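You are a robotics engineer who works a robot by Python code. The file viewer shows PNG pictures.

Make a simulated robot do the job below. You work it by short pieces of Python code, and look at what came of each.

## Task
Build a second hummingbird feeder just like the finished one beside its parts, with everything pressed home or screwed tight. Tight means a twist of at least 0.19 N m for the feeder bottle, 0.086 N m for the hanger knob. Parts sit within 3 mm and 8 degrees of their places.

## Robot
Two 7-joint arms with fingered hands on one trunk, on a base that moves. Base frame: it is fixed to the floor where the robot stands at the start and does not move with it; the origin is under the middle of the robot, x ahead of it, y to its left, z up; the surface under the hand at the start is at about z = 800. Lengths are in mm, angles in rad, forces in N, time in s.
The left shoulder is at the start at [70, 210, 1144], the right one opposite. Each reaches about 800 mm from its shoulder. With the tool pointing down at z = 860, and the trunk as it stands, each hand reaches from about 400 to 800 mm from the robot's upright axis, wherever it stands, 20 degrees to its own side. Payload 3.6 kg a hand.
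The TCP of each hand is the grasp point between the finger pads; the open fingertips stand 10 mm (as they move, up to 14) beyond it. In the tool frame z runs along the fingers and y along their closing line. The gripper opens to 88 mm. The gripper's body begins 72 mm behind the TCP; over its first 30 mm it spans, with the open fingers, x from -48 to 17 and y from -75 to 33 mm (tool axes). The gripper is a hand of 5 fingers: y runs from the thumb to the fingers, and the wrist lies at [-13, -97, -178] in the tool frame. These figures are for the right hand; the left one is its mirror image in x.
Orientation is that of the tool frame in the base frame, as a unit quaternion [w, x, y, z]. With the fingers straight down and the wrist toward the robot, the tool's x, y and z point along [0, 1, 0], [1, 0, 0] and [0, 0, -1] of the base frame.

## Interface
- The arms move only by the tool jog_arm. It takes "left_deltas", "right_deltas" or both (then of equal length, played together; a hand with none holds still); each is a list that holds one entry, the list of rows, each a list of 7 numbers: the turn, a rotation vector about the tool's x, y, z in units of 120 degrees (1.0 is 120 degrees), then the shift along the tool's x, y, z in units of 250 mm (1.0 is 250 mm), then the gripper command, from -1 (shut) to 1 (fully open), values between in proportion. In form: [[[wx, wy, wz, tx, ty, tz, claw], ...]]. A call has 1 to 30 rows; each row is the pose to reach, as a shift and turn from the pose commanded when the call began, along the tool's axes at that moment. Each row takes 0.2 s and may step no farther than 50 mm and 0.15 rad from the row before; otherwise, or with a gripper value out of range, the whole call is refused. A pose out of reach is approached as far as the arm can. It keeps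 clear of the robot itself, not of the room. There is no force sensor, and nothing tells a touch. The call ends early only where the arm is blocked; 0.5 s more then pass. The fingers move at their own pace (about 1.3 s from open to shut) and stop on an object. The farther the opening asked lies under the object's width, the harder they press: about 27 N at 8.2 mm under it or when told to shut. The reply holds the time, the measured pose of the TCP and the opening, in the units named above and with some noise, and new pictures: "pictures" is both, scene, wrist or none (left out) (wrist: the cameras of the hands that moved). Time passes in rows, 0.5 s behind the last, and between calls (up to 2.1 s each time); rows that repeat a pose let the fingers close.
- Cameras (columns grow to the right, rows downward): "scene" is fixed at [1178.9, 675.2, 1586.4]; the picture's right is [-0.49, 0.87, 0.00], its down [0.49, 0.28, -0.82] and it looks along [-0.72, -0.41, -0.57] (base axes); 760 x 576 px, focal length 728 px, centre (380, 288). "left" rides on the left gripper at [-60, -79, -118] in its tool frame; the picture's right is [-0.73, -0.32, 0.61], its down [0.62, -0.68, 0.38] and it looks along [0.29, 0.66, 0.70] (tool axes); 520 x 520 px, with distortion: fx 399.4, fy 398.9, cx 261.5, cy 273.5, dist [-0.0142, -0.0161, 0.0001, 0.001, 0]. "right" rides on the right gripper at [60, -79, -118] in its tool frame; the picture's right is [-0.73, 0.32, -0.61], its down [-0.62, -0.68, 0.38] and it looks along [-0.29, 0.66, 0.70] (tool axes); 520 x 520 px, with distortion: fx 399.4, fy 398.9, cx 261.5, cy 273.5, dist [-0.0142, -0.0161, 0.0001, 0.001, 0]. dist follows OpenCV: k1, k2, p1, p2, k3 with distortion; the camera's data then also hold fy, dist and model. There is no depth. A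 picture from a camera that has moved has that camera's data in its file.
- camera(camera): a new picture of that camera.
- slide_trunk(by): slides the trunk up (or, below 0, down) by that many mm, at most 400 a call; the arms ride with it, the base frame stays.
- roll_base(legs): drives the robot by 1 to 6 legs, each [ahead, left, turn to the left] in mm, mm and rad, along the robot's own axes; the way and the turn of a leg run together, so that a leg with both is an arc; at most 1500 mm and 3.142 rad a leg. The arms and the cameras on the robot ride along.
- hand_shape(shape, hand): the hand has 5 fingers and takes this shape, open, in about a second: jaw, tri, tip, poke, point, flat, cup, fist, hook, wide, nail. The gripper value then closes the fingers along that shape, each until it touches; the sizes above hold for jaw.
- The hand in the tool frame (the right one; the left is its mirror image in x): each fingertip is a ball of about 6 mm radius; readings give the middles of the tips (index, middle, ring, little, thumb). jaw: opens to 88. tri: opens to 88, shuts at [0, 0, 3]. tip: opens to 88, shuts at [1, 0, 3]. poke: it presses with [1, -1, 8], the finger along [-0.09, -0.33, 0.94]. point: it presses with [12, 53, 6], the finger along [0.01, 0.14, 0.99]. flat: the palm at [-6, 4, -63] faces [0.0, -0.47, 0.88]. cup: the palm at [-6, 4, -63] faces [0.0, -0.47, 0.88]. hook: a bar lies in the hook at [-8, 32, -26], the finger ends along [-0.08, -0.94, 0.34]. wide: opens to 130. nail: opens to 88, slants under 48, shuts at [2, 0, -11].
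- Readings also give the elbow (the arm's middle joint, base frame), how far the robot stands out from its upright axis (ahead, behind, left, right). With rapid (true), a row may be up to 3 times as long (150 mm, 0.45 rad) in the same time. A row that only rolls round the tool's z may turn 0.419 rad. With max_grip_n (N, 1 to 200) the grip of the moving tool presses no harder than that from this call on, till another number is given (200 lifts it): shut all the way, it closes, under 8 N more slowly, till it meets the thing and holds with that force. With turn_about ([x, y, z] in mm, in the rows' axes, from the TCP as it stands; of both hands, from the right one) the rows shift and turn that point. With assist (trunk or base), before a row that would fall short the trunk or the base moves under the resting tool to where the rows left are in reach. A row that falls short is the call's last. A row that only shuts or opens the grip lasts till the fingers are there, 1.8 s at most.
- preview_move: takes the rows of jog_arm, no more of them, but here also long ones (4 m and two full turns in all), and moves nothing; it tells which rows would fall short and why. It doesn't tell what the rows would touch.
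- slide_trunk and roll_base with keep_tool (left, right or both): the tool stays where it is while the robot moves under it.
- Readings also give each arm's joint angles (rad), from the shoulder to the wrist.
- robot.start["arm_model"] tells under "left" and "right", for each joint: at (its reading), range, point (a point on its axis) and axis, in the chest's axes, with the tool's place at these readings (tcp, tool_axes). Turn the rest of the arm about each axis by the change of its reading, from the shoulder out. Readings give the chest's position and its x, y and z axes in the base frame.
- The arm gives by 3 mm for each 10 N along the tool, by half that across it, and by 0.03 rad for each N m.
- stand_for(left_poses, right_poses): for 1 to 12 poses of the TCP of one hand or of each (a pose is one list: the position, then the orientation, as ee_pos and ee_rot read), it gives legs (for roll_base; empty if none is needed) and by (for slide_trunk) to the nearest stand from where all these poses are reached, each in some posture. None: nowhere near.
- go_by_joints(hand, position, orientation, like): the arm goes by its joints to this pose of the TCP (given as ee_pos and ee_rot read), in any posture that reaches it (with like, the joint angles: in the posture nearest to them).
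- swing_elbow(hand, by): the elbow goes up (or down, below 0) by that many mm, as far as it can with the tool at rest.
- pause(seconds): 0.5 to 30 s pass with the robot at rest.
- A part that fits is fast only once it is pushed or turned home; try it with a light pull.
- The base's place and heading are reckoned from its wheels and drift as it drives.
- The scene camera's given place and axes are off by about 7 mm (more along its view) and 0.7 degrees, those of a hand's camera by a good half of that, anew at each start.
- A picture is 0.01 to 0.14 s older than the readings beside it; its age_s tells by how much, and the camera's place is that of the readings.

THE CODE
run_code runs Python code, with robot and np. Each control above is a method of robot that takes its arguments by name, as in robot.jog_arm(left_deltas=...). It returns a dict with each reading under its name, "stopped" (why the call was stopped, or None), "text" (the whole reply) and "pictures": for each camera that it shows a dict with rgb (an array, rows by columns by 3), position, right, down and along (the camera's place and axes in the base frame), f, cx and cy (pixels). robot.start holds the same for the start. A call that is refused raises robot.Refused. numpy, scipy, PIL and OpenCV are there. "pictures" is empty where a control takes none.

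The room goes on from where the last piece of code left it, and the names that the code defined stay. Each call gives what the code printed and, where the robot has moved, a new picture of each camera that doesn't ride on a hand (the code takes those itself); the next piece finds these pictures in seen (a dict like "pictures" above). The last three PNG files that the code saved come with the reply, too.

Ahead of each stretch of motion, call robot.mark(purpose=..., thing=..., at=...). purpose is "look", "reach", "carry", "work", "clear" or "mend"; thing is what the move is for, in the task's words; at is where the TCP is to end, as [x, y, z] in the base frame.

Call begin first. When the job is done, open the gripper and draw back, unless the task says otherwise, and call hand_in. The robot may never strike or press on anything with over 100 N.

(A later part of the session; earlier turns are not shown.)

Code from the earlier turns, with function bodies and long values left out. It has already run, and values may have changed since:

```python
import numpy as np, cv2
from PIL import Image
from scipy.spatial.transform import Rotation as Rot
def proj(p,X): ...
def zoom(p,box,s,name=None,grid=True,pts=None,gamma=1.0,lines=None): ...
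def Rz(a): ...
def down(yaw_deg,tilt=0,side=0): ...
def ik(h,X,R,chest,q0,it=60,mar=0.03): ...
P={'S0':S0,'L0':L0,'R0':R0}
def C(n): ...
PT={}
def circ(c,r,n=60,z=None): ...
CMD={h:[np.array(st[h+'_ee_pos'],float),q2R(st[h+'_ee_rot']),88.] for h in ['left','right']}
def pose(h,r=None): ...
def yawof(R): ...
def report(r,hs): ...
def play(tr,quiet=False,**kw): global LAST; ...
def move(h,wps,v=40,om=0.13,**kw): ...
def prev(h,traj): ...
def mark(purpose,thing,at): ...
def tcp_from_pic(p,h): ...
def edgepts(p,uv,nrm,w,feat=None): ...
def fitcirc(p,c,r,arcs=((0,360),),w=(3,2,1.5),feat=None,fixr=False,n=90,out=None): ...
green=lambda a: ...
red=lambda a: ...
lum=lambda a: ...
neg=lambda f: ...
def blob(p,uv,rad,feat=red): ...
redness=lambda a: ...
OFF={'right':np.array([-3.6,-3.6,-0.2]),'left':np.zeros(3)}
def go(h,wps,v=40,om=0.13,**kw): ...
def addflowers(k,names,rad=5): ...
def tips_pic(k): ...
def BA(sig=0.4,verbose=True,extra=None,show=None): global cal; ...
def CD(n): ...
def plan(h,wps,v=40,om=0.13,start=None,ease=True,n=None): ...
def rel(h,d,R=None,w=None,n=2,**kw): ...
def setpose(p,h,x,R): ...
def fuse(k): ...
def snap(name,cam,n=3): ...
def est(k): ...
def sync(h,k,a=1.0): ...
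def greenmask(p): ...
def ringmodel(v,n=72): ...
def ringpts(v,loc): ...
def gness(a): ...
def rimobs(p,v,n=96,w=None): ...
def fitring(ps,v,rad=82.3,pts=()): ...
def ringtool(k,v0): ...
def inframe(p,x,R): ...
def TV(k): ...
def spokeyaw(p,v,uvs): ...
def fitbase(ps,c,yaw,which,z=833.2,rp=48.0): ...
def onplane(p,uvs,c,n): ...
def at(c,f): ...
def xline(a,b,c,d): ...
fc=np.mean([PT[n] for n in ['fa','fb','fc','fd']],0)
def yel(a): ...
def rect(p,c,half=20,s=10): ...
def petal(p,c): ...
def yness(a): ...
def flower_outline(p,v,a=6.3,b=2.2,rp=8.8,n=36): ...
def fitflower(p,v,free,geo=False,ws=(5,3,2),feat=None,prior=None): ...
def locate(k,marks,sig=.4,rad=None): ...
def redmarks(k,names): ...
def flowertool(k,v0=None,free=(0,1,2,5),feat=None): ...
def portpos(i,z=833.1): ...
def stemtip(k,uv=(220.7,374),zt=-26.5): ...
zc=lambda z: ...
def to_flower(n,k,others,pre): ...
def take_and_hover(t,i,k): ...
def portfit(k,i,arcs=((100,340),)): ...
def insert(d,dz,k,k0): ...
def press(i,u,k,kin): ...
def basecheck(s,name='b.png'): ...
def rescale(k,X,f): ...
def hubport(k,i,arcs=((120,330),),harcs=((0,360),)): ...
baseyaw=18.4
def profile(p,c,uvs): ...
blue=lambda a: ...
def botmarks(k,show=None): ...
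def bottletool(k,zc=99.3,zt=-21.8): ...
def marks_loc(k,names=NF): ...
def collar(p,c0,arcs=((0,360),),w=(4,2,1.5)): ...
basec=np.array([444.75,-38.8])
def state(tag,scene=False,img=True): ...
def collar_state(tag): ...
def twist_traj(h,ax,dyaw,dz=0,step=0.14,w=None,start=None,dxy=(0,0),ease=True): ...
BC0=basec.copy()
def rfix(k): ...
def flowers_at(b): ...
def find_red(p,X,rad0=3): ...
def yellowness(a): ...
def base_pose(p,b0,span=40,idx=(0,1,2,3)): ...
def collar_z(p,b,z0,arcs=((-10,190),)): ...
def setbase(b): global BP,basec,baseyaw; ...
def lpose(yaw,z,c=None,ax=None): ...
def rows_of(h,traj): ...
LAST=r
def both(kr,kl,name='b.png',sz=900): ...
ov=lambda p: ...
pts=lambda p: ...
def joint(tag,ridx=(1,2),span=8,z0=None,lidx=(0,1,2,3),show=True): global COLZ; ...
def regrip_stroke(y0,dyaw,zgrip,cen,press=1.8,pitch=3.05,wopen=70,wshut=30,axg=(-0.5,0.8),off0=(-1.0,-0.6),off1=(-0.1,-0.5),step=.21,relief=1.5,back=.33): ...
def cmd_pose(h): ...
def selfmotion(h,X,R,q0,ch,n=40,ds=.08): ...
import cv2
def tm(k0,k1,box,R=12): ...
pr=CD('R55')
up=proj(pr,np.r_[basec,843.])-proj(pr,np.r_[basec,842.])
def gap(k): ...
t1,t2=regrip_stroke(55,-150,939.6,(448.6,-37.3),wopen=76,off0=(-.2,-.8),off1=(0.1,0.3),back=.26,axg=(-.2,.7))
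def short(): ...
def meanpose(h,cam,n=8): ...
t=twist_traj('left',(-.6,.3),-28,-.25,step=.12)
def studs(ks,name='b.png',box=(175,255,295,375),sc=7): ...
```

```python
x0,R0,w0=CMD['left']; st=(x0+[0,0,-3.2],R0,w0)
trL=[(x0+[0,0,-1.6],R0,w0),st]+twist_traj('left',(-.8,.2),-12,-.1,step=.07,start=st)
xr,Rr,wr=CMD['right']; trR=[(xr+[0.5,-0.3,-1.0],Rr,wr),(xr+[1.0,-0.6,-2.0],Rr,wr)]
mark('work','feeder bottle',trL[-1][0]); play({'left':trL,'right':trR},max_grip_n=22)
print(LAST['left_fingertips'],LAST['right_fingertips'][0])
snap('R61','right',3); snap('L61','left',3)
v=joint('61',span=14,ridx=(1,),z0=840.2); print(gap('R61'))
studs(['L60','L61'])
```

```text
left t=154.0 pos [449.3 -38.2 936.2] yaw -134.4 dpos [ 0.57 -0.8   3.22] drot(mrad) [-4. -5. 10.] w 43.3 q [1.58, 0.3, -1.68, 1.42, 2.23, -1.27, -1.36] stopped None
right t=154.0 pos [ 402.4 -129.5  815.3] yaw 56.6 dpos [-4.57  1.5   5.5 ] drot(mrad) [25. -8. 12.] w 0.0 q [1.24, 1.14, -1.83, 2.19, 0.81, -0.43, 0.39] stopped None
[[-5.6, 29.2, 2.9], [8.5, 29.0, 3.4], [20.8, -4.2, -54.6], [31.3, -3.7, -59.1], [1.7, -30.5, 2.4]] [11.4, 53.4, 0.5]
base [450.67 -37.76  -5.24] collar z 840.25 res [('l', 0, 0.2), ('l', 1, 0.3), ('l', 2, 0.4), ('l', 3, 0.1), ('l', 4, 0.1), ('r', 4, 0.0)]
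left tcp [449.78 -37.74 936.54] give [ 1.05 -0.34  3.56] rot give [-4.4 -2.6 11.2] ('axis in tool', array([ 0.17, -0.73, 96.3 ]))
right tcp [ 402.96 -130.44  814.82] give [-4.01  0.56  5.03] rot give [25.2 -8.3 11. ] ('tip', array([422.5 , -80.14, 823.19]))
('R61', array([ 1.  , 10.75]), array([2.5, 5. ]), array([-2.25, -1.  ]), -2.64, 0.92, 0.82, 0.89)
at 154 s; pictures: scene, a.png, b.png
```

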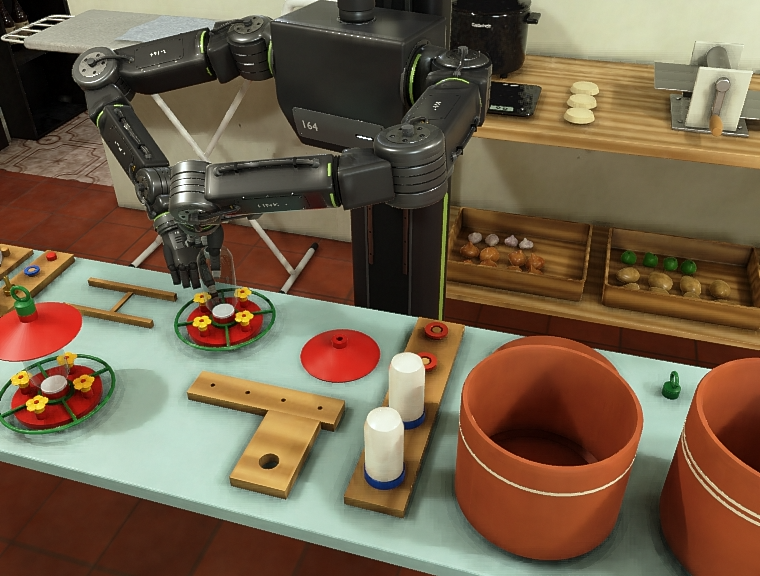

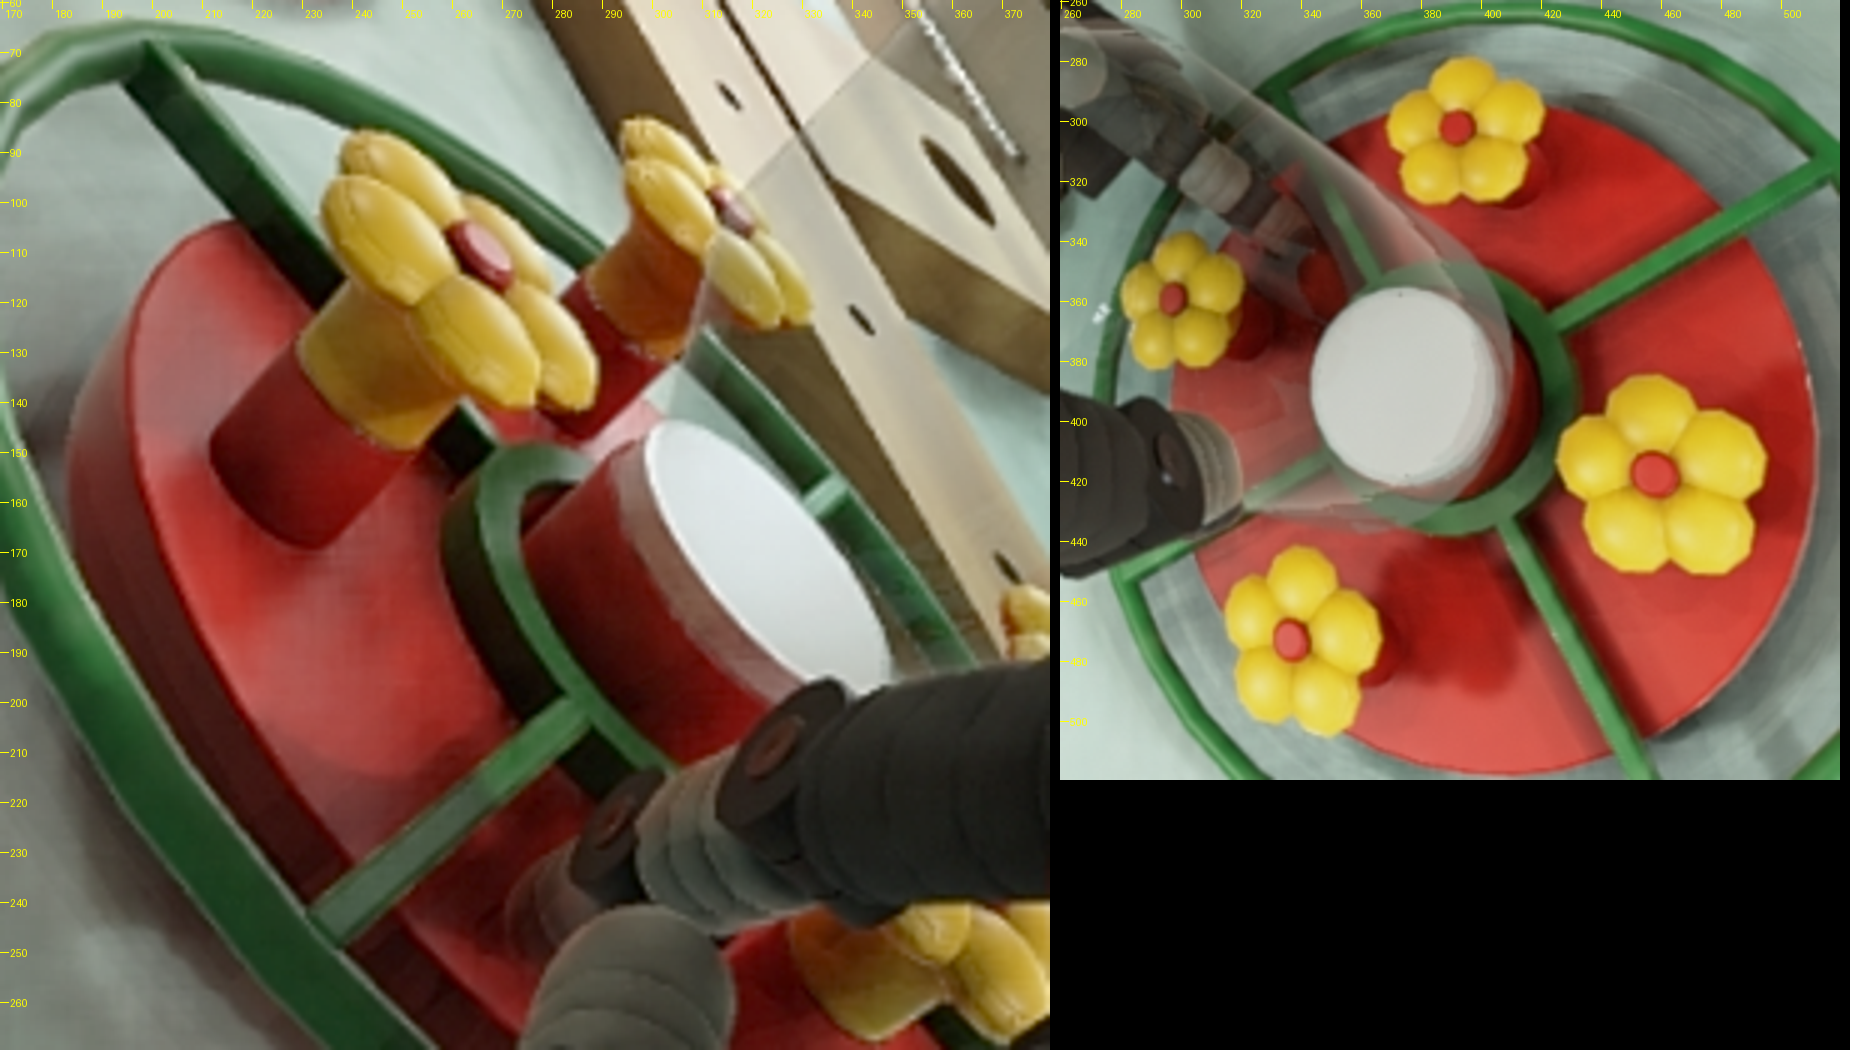

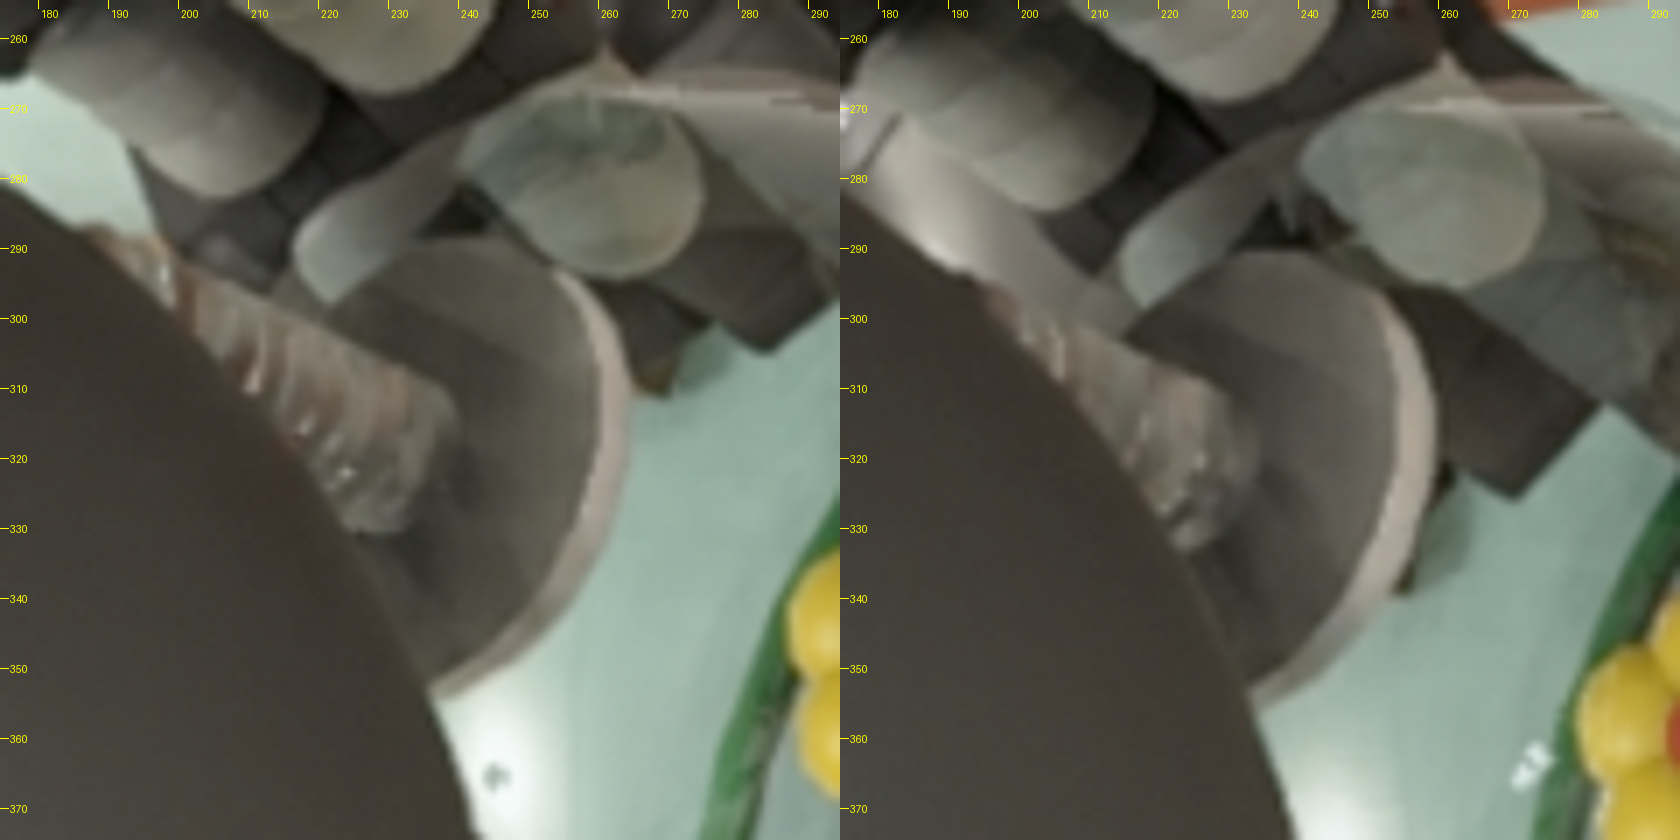

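```python
W=Image.new('RGB',(1890,630))
for i,k in enumerate(['R54','R59','R61']): W.paste(zoom(C(k),(245,130,335,220),7,gamma=.6),(630*i,0))
W.save('a.png')
def spokes(p,c,z=825.3,rr=np.arange(32,78,2.)):
    from scipy.ndimage import map_coordinates as mc
    G=gness(p['rgb'].astype(float)); az=np.arange(0,360,.25); o=[]
    S=np.array([np.median(mc(G,proj(p,np.c_[c[0]+rr*np.cos(np.radians(a)),c[1]+rr*np.sin(np.radians(a)),z+0*rr]).T[::-1],order=1,mode='nearest')) for a in az])
    for i in range(4):
        d=(az-(baseyaw+45+90*i)+180)%360-180; m=np.abs(d)<14; w=np.clip(S[m]-(S[m].max()+S[m].min())/2,0,None); o.append((round(float((w*d[m]).sum()/w.sum()),1),round(float(S[m].max()),2)))
    return o
for tag in ['54','58','59','60','61']:
    p=CD('L'+tag); b,_,_=base_pose(p,[448.5,-37.5,3],14); by=baseyaw; baseyaw=b[2]; print(tag,b,spokes(p,b[:2],823.5)); baseyaw=by
```

```text
54 [447.86 -37.23   2.41] [(-1.8, 0.31), (-4.0, 0.11), (5.6, 0.06), (3.3, 0.47)]
58 [449.63 -36.83   1.27] [(0.3, 0.41), (-1.1, 0.49), (4.4, 0.29), (2.1, 0.35)]
59 [447.7  -36.83   2.85] [(-0.1, 0.38), (-0.8, 0.45), (4.0, 0.3), (3.1, 0.27)]
60 [448.72 -37.49  -2.11] [(2.5, 0.37), (0.8, 0.47), (2.2, 0.18), (-0.3, -0.03)]
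61 [450.68 -37.75  -5.25] [(4.2, 0.38), (3.2, 0.48), (1.0, 0.18), (-2.4, 0.1)]
at 154 s; pictures: a.png
```

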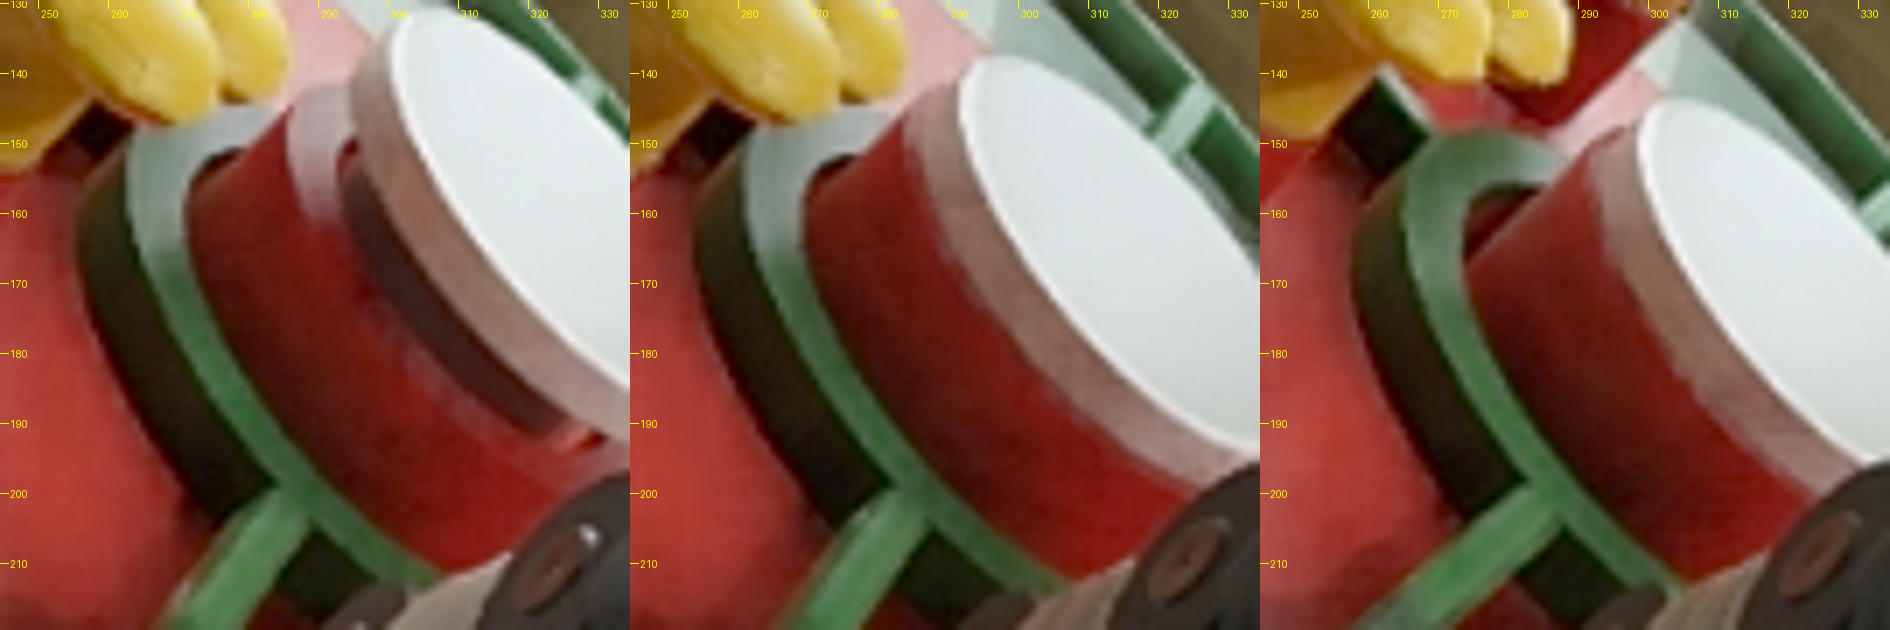

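```python
for tag in ['48','51','53','54','55','57','58','59','60','61']:
    p=CD('L'+tag); b,_,_=base_pose(p,[447.5,-37.5,20 if tag=='48' else 4],14)
    pr=CD('R'+tag)
    try:
        vv,n,e=fitring([p,pr],np.r_[b[:2],822.6,0,0,0]); print(tag,'base',b,'ring off',vv[:2]-b[:2],'z',round(vv[2],2),'tilt',np.round(vv[3:5]*1000),n,round(e,2))
    except Exception as e: print(tag,e)
W=Image.new('RGB',(1890,1260))
for i,k in enumerate(['L54','L59','L61']): W.paste(zoom(C(k),(340,340,445,445),6,gamma=.6),(630*i,0))
for i,k in enumerate(['R44','R1','R2']):
    p=CD(k); c=np.r_[BC0,826] if i==0 else np.r_[fc[:2],826]; u=proj(p,c).astype(int); print(k,u)
    if (u>45).all() and (u<475).all(): W.paste(zoom(p,(u[0]-45,u[1]-45,u[0]+45,u[1]+45),7,gamma=.6),(630*i,630))
W.save('a.png')
```

```text
48 base [444.76 -38.79  18.39] ring off [0.65 1.87] z 822.2 tilt [-6. -0.] [46, 67] 0.22
51 base [446.71 -37.88   4.15] ring off [1.17 1.04] z 822.29 tilt [-7.  1.] [39, 69] 0.29
53 base [446.72 -37.99   3.96] ring off [1.41 0.83] z 822.83 tilt [-1.  4.] [44, 56] 0.18
54 base [447.86 -37.23   2.41] ring off [1.25 0.97] z 822.99 tilt [0. 6.] [46, 38] 0.3
55 base [448.98 -36.69   2.72] ring off [1.62 0.85] z 823.16 tilt [-0. -1.] [38, 40] 0.24
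57 base [447.66 -38.71   2.65] ring off [0.93 1.51] z 822.37 tilt [ 1. -3.] [45, 41] 0.2
58 base [449.63 -36.83   1.27] ring off [1.41 1.19] z 822.54 tilt [-1.  0.] [32, 44] 0.21
59 base [447.7  -36.83   2.85] ring off [1.39 1.46] z 822.99 tilt [-1.  0.] [33, 44] 0.23
60 base [448.72 -37.49  -2.11] ring off [0.4  1.34] z 822.9 tilt [-1. -3.] [36, 45] 0.24
61 base [450.68 -37.75  -5.25] ring off [-0.83  0.96] z 822.77 tilt [-1. -1.] [36, 44] 0.27
R44 [236 169]
R1 [225 173]
R2 [284  82]
at 154 s; pictures: a.png
```

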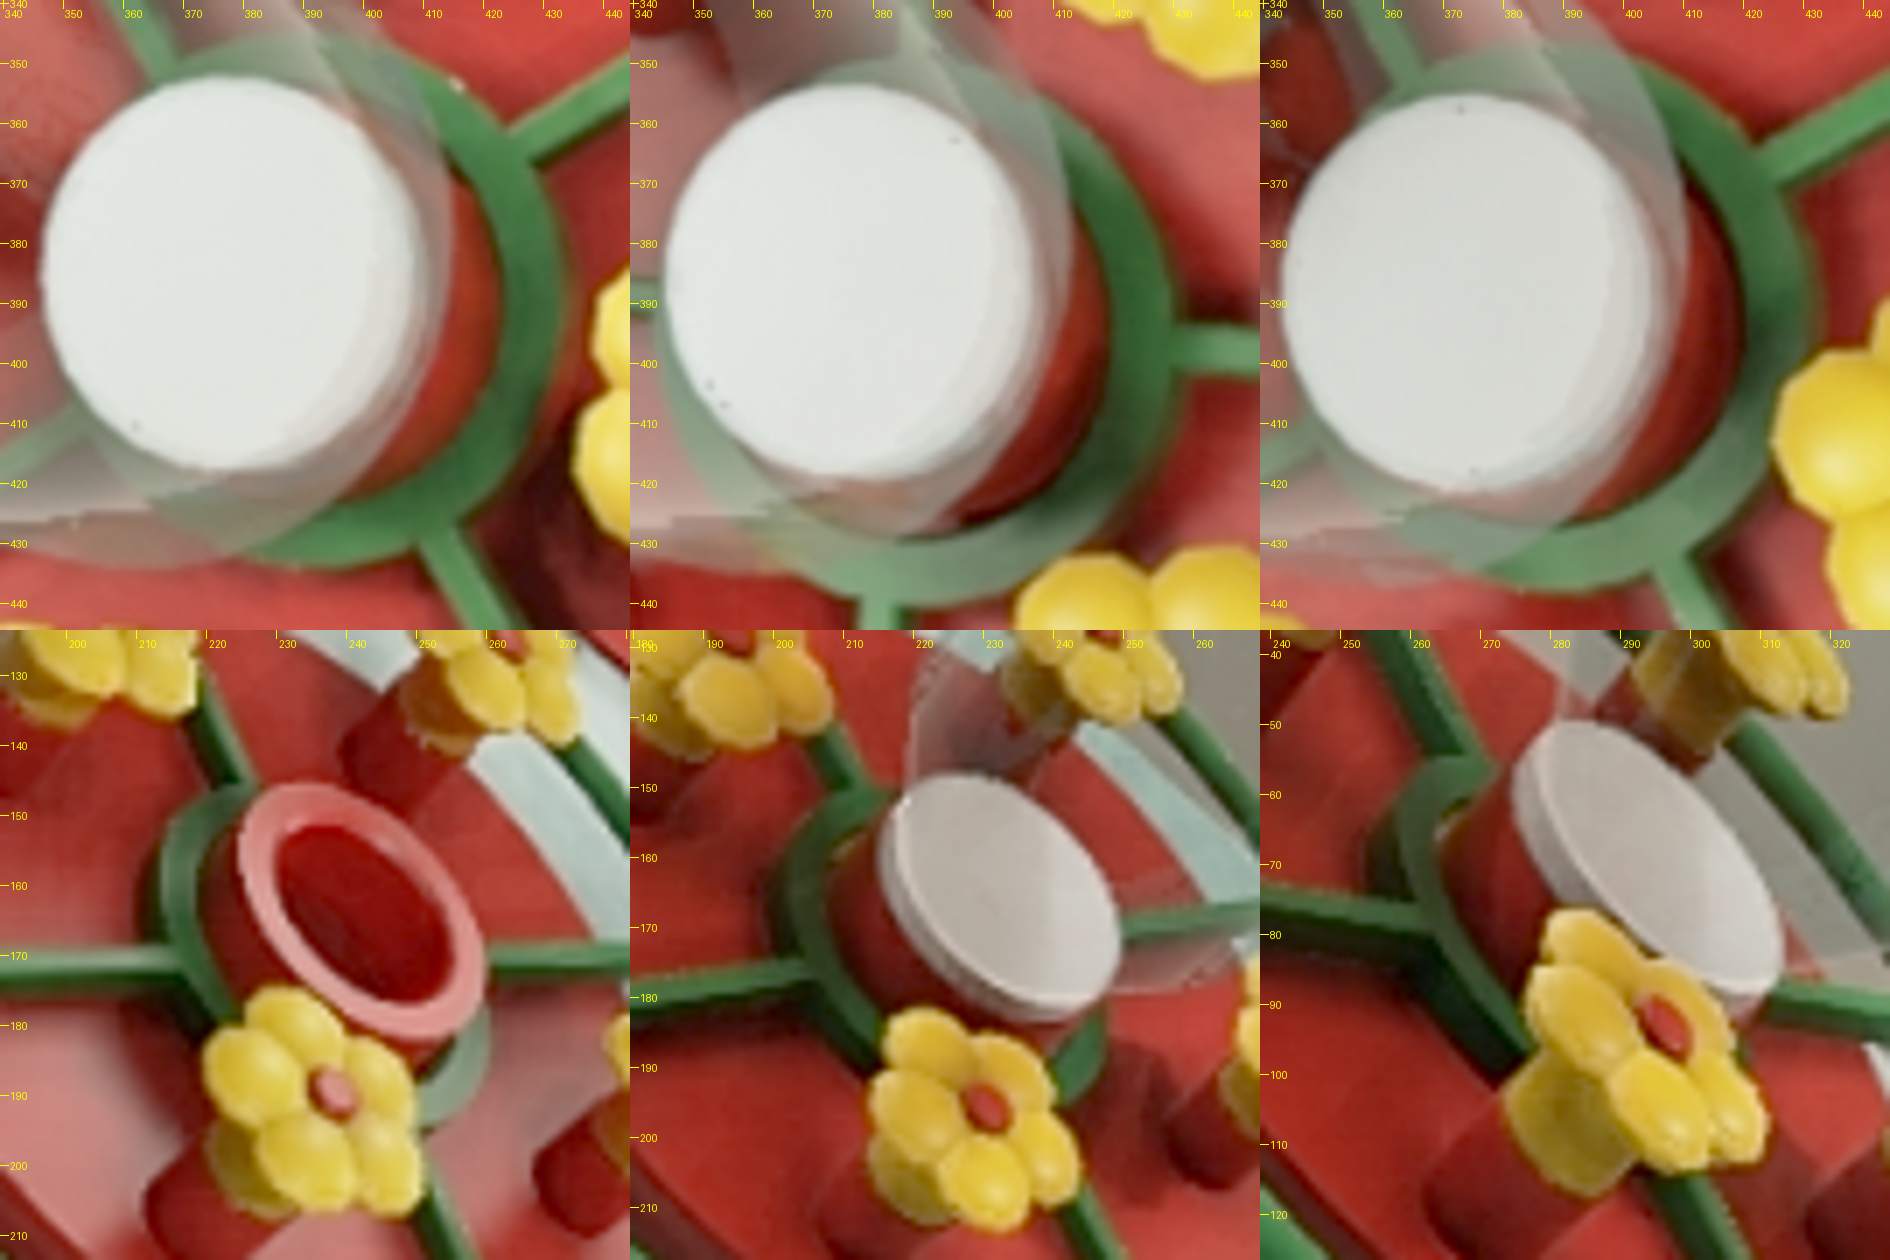

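```python
x0,R0,w0=CMD['left']; R1=Rz(np.radians(.6))@R0
trL=[(x0+[.3,-.2,2.5],R1,70),(x0+[.3,-.2,4],R1,70),(x0+[.3,-.2,18],R1,70),(x0+[.3,-.2,48],R1,70),(x0+[.3,3,76],R1,70)]
xr,Rr,wr=CMD['right']; trR=[(xr+[-1.0,0.8,1.5],Rr,wr),(xr+[-1.8,1.4,3.2],Rr,wr)]
print(robot.preview_move(left_deltas=[rows_of('left',trL)])['text'])
mark('clear','feeder bottle',trL[-1][0]); play({'left':trL,'right':trR},max_grip_n=15)
print([l for l in LAST['text'].split('\n') if 'reach' in l or 'elbow' in l])
snap('R62','right',3); snap('L62','left',4); both('R62','L62')
v=joint('62',span=8,ridx=(1,),z0=840.2)
```

```text
every row is in reach
left fingertips at the last pose, as now bent (base frame): [[424.0, -51.0, 1006.0], [434.0, -61.0, 1006.0], [467.0, -46.0, 1064.0], [474.0, -53.0, 1068.0], [472.0, -14.0, 1007.0]]
left t=156.5 pos [ 448.   -31.7 1008.9] yaw -134.4 dpos [-1.03  2.7  -0.08] drot(mrad) [ 2.  4. -0.] w 69.3 q [1.74, 0.31, -1.68, 1.43, 2.36, -1.35, -1.32] stopped None
right t=156.5 pos [ 403.4 -131.   815.9] yaw 56.0 dpos [-1.77 -1.4   2.9 ] drot(mrad) [18. -5.  1.] w 80.5 q [1.23, 1.14, -1.82, 2.2, 0.8, -0.45, 0.41] stopped None
['left_elbow: [365.1, 275.9, 1193.9]', 'right_elbow: [213.3, -477.0, 1085.6]']
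base [451.56 -38.57  -3.44] collar z 840.27 res [('l', 0, 0.3), ('l', 1, 0.3), ('l', 2, 0.1), ('l', 3, 0.7), ('l', 4, 0.2), ('r', 4, 0.0)]
left tcp [ 448.71  -31.65 1009.3 ] give [-0.32  2.74  0.32] rot give [ 1.9  3.7 -0.4] ('axis in tool', array([  7.55,   2.73, 169.  ]))
right tcp [ 403.33 -130.76  816.25] give [-1.83 -1.16  3.25] rot give [18.3 -5.1  0.7] ('tip', array([423.44, -81.83, 824.15]))
at 157 s; pictures: scene, b.png, a.png
```

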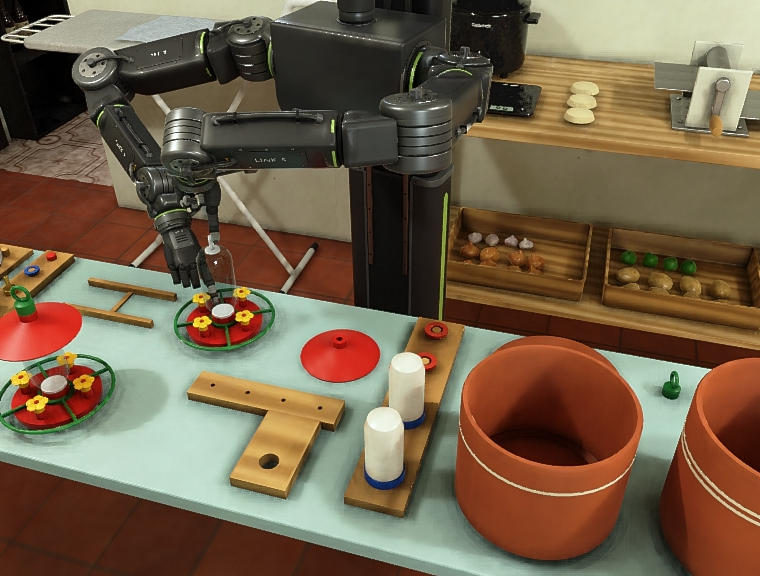

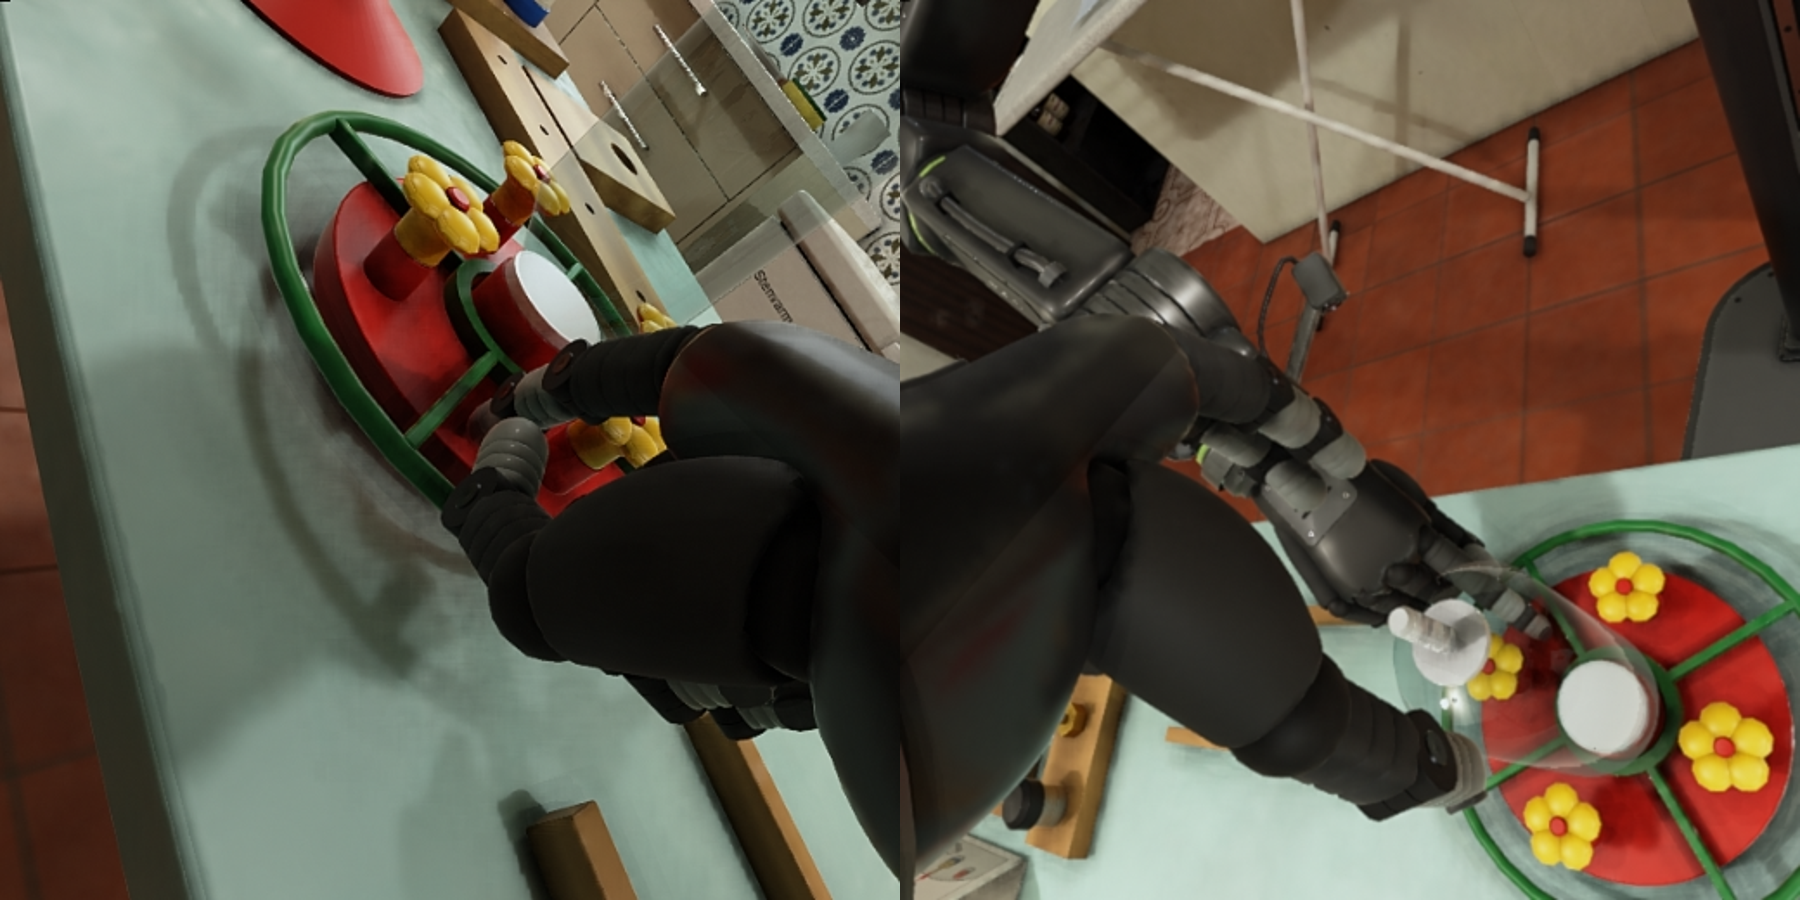

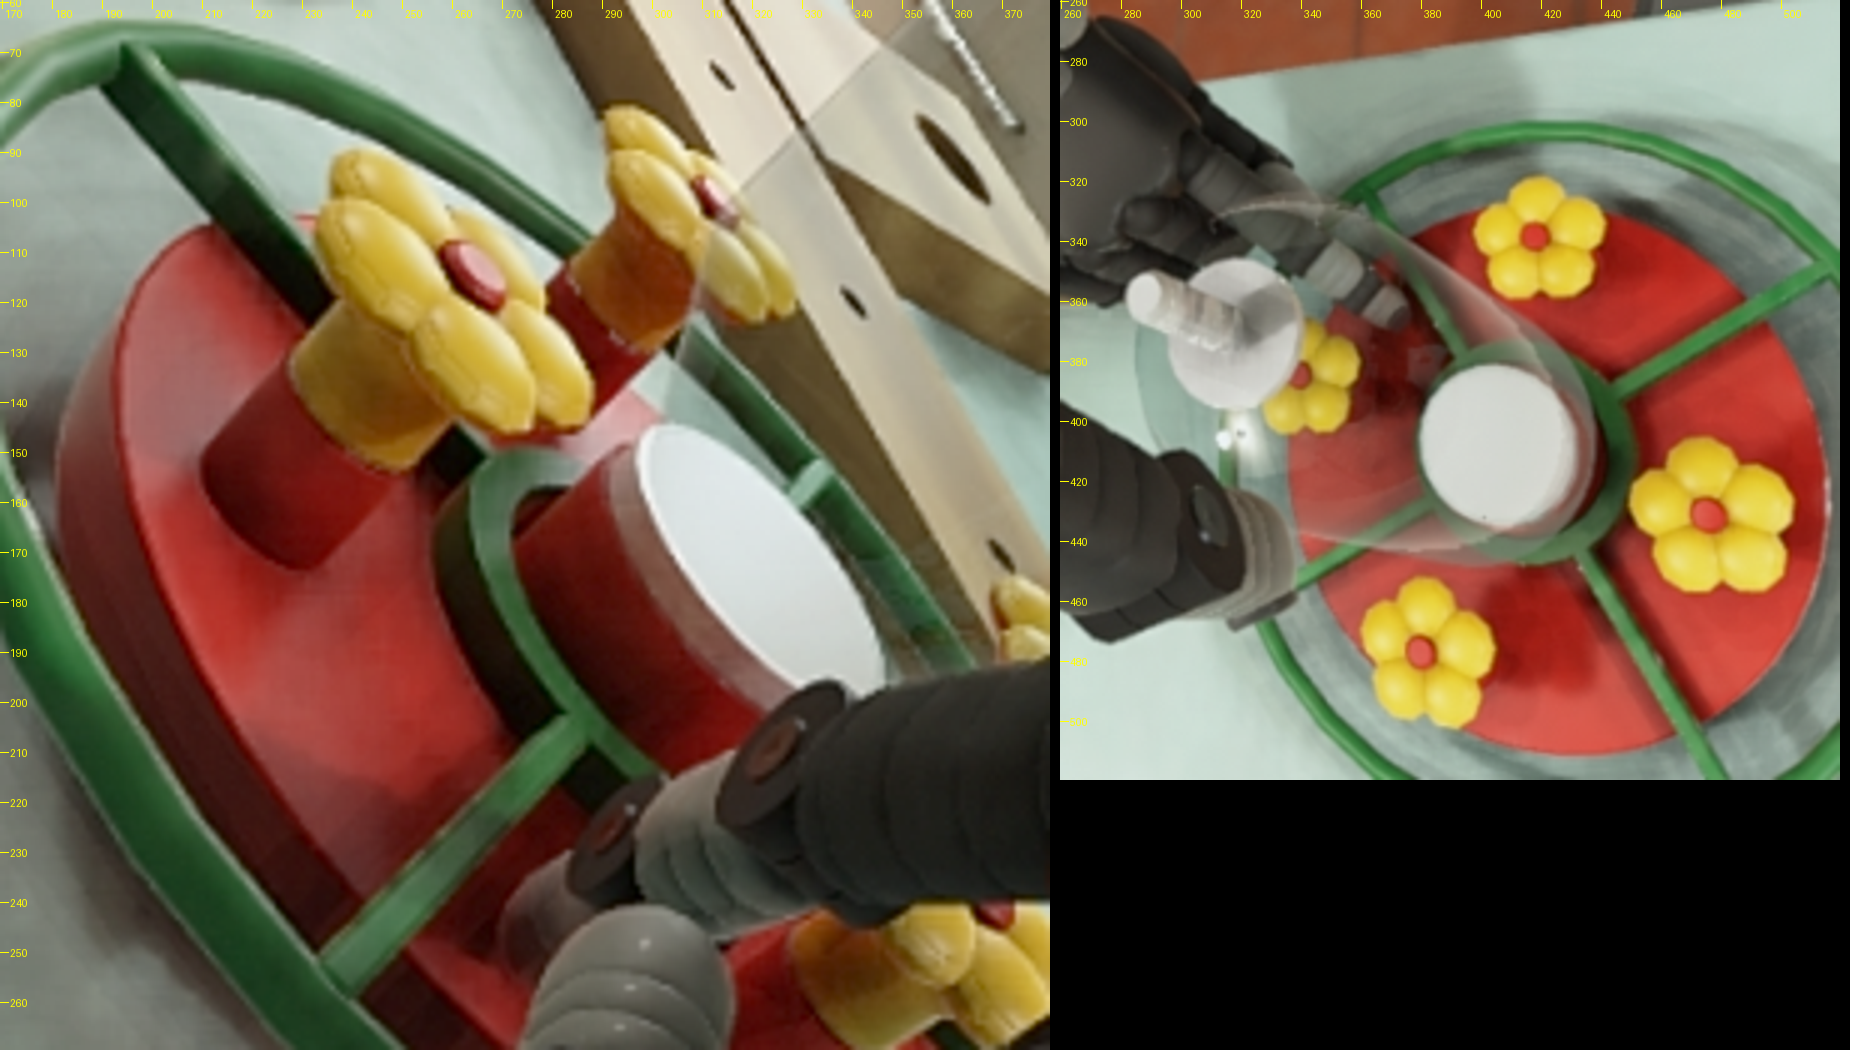

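```python
pl=CD('L62'); s=snap('S62','scene',4)
pts=lambda p:np.vstack([proj(p,circ(np.r_[basec,986.5],4,16)),proj(p,circ(np.r_[basec,961],12,24))])
W=Image.new('RGB',(1900,1000)); W.paste(zoom(pl,(270,335,350,405),12,gamma=1.3,pts=pts(pl)),(0,0)); W.paste(zoom(s,(195,222,235,265),20,gamma=.9,pts=pts(s)),(1000,0)); W.save('a.png')
W=Image.new('RGB',(1900,1000)); W.paste(zoom(s,(650,360,696,410),20,gamma=.6),(0,0)); W.paste(zoom(s,(0,275,46,325),20,gamma=.6),(950,0)); W.save('b.png')
ch=np.array(LAST['chest position']); qn=np.array(LAST['left_joint angles'])
for nm,X in (('roof',[415.7,170.1,835]),('roof up',[415.7,170.1,900]),('over',[451,-38,1030]),('on',[451,-38,975]),('knob',[228,657,812]),('knobup',[228,657,900])):
    row=[]
    for yaw in range(-150,91,30):
        best=min([ik('left',np.array(X,float),down(yaw),ch,q0) for q0 in (qn,[2.15,-0.02,-2.13,1.94,1.41,-1.26,2.29],[1.5,1.,-1.6,1.8,1.2,-.8,.5])],key=lambda a:a[1])
        row.append((yaw,'ok' if best[1]<2e-3 else '--'))
    print(nm,row)
```

```text
roof [(-150, 'ok'), (-120, 'ok'), (-90, 'ok'), (-60, 'ok'), (-30, 'ok'), (0, 'ok'), (30, 'ok'), (60, 'ok'), (90, '--')]
roof up [(-150, 'ok'), (-120, 'ok'), (-90, 'ok'), (-60, 'ok'), (-30, 'ok'), (0, 'ok'), (30, 'ok'), (60, 'ok'), (90, '--')]
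over [(-150, '--'), (-120, 'ok'), (-90, 'ok'), (-60, 'ok'), (-30, 'ok'), (0, 'ok'), (30, 'ok'), (60, 'ok'), (90, '--')]
on [(-150, 'ok'), (-120, 'ok'), (-90, 'ok'), (-60, 'ok'), (-30, 'ok'), (0, 'ok'), (30, 'ok'), (60, 'ok'), (90, '--')]
knob [(-150, '--'), (-120, '--'), (-90, '--'), (-60, '--'), (-30, 'ok'), (0, 'ok'), (30, 'ok'), (60, 'ok'), (90, 'ok')]
knobup [(-150, '--'), (-120, '--'), (-90, '--'), (-60, '--'), (-30, 'ok'), (0, 'ok'), (30, 'ok'), (60, 'ok'), (90, 'ok')]
at 157 s; pictures: a.png, b.png
```

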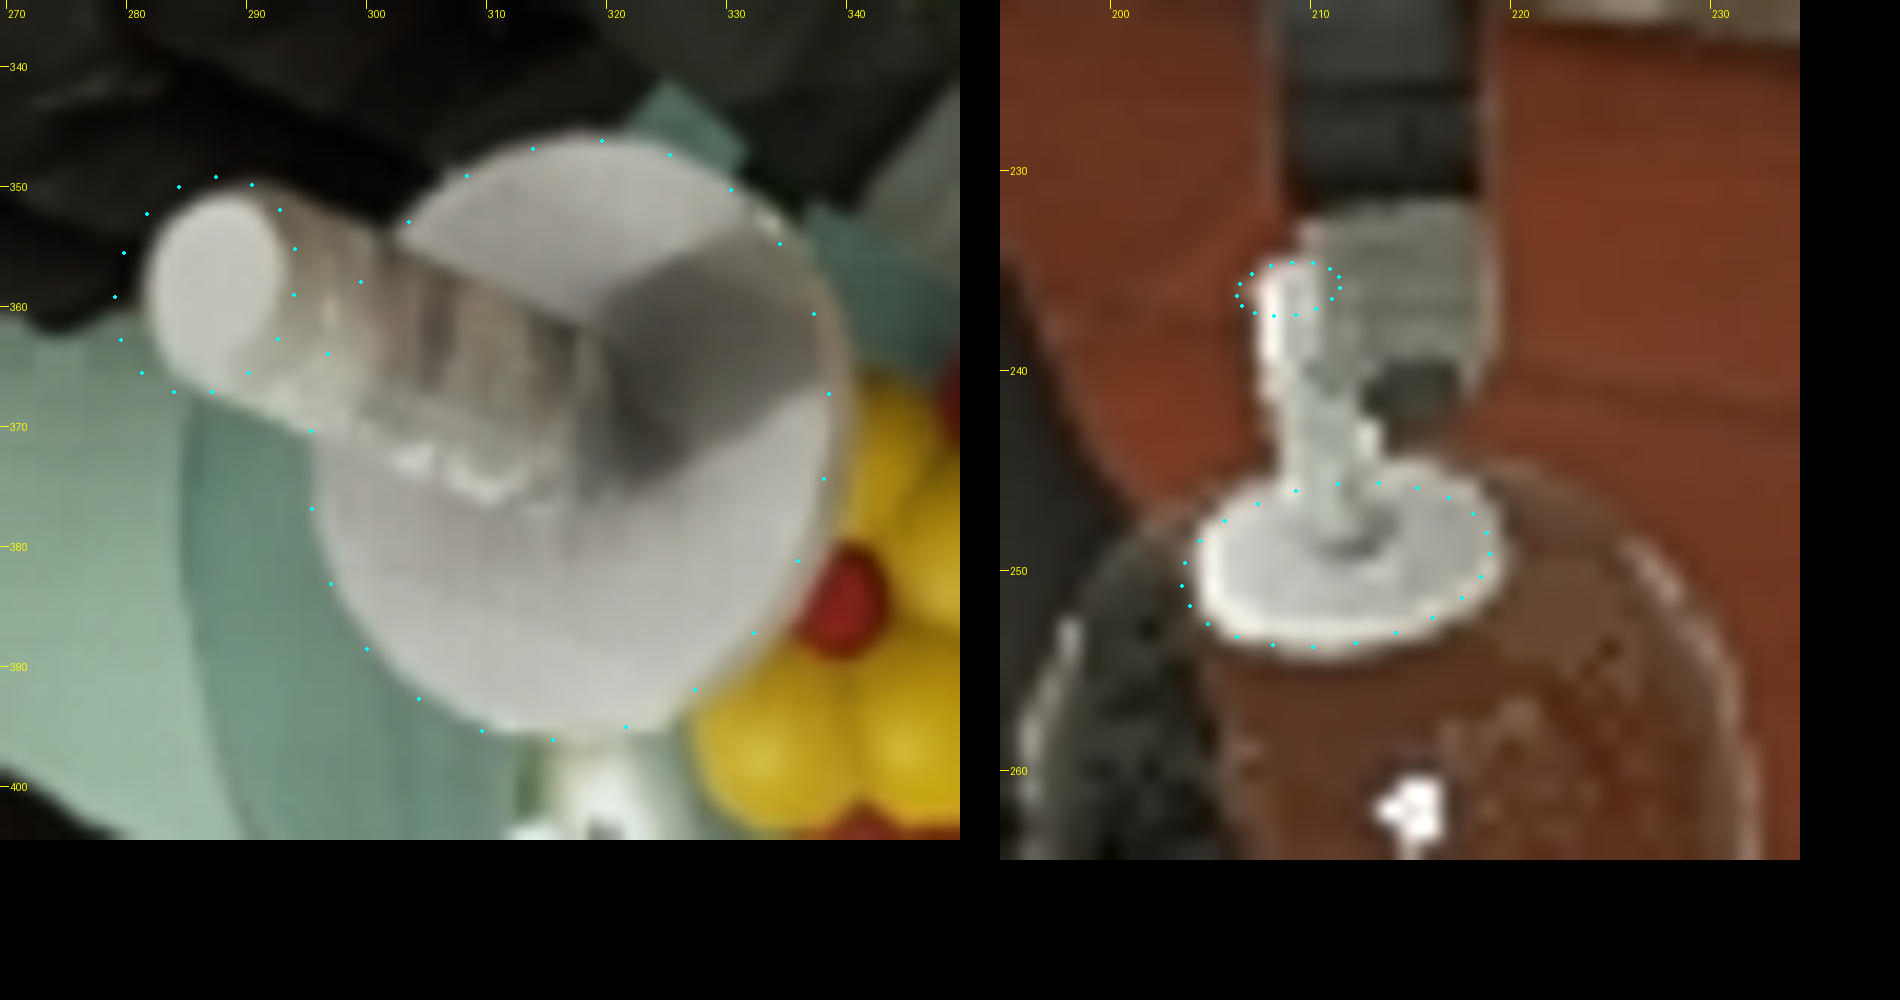

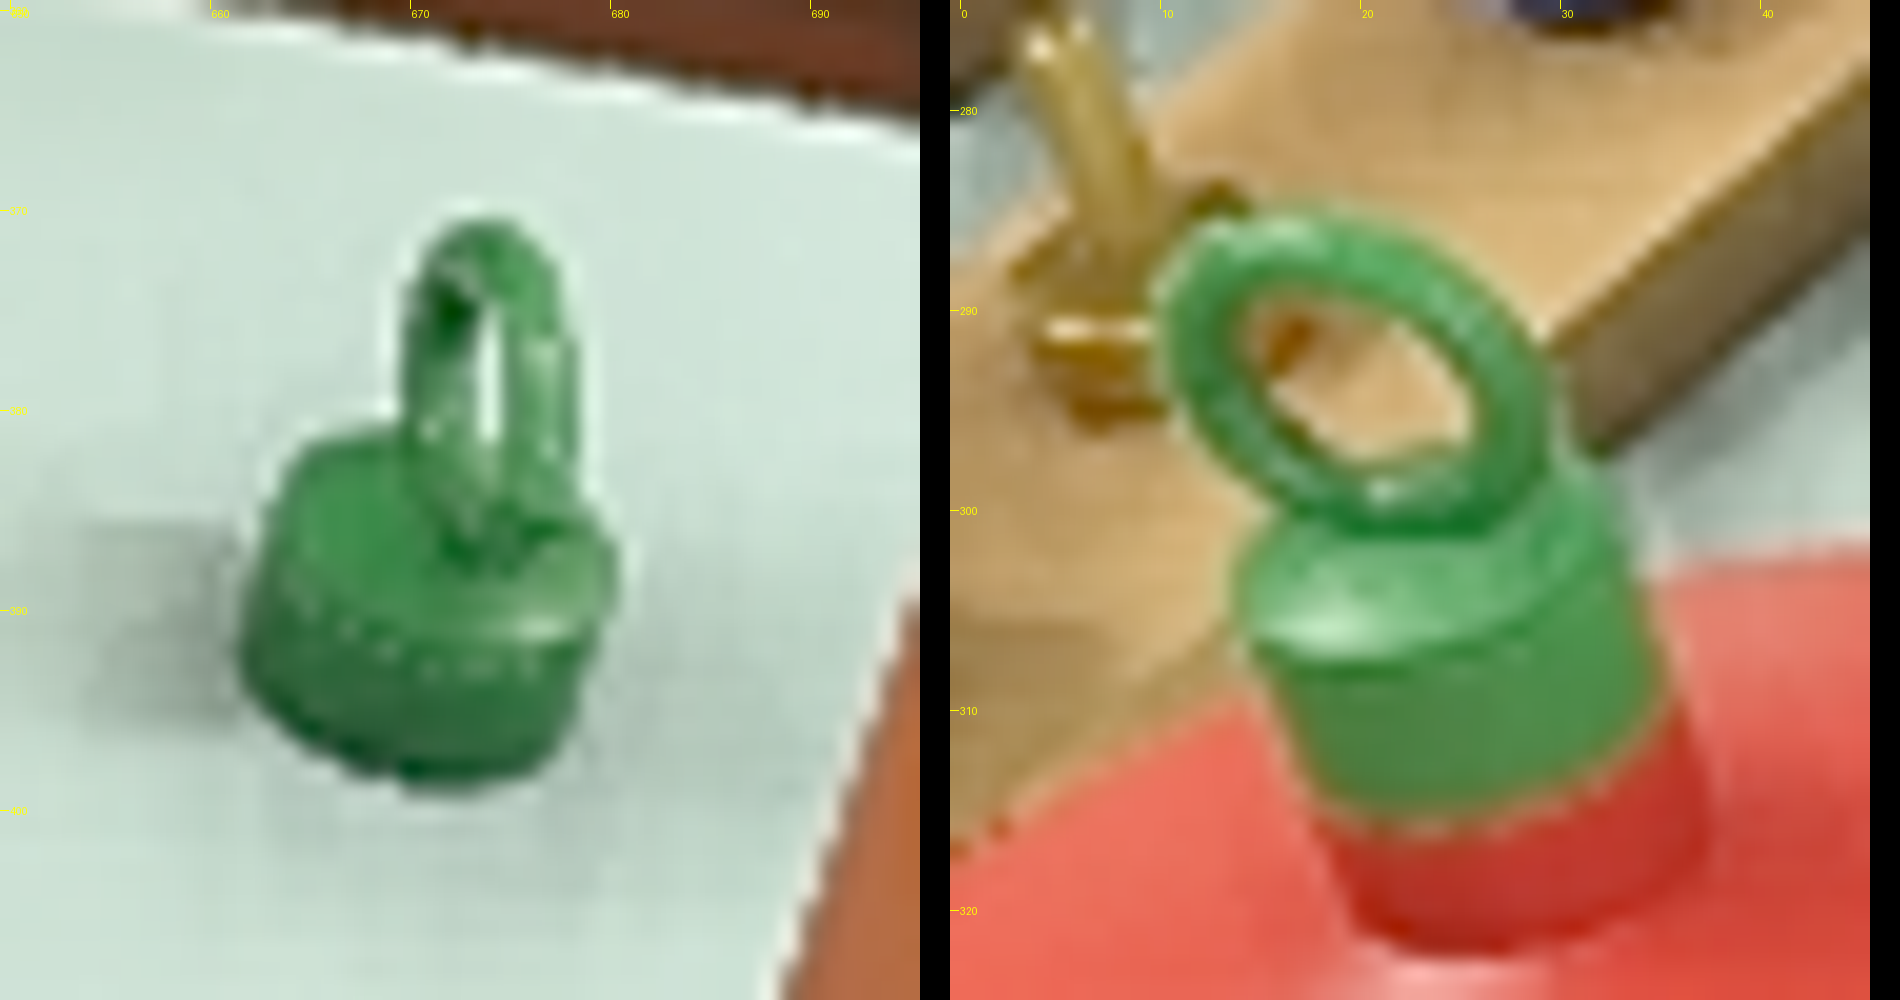

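```python
STUD=np.r_[basec,986.]; RB62=rfix  # stud place as seen from this hand
OFF['left']=np.array([-.3,0.3,0.4])
rt=PT['rooft']
t=plan('left',[(np.array([440,45,1008.]),down(-118),38),(np.array([420,150,935.]),down(-94),38),(np.r_[rt[:2],872]-OFF['left'],down(-90),38)],v=[42,42,24])
txt=robot.preview_move(left_deltas=[rows_of('left',t)])['text']; print(len(t),txt)
if txt.startswith('every row'):
    mark('reach','roof',[rt[0],rt[1],872]); play({'left':t})
    snap('L63','left',4); s=snap('S63','scene',3); snap('R63','right',2)
    pl=C('L63'); zoom(pl,(160,180,520,520),3,'a.png',gamma=.8,pts=np.vstack([proj(pl,circ(rt,12,24)),proj(pl,circ(rt,4.5,12)),proj(pl,circ(np.r_[rt[:2],803],60,60))]))
```

```text
10 every row is in reach
left fingertips at the last pose, as now bent (base frame): [[409.0, 129.0, 868.0], [423.0, 129.0, 867.0], [437.0, 176.0, 917.0], [447.0, 177.0, 923.0], [416.0, 211.0, 869.0]]
left t=160.1 pos [416.  170.2 873.2] yaw -90.1 dpos [0.04 0.4  1.6 ] drot(mrad) [-0.  4. -2.] w 38.6 q [1.66, 1.09, -1.98, 1.99, 2.01, -0.79, -0.96] stopped None
at 160 s; pictures: scene, a.png
```

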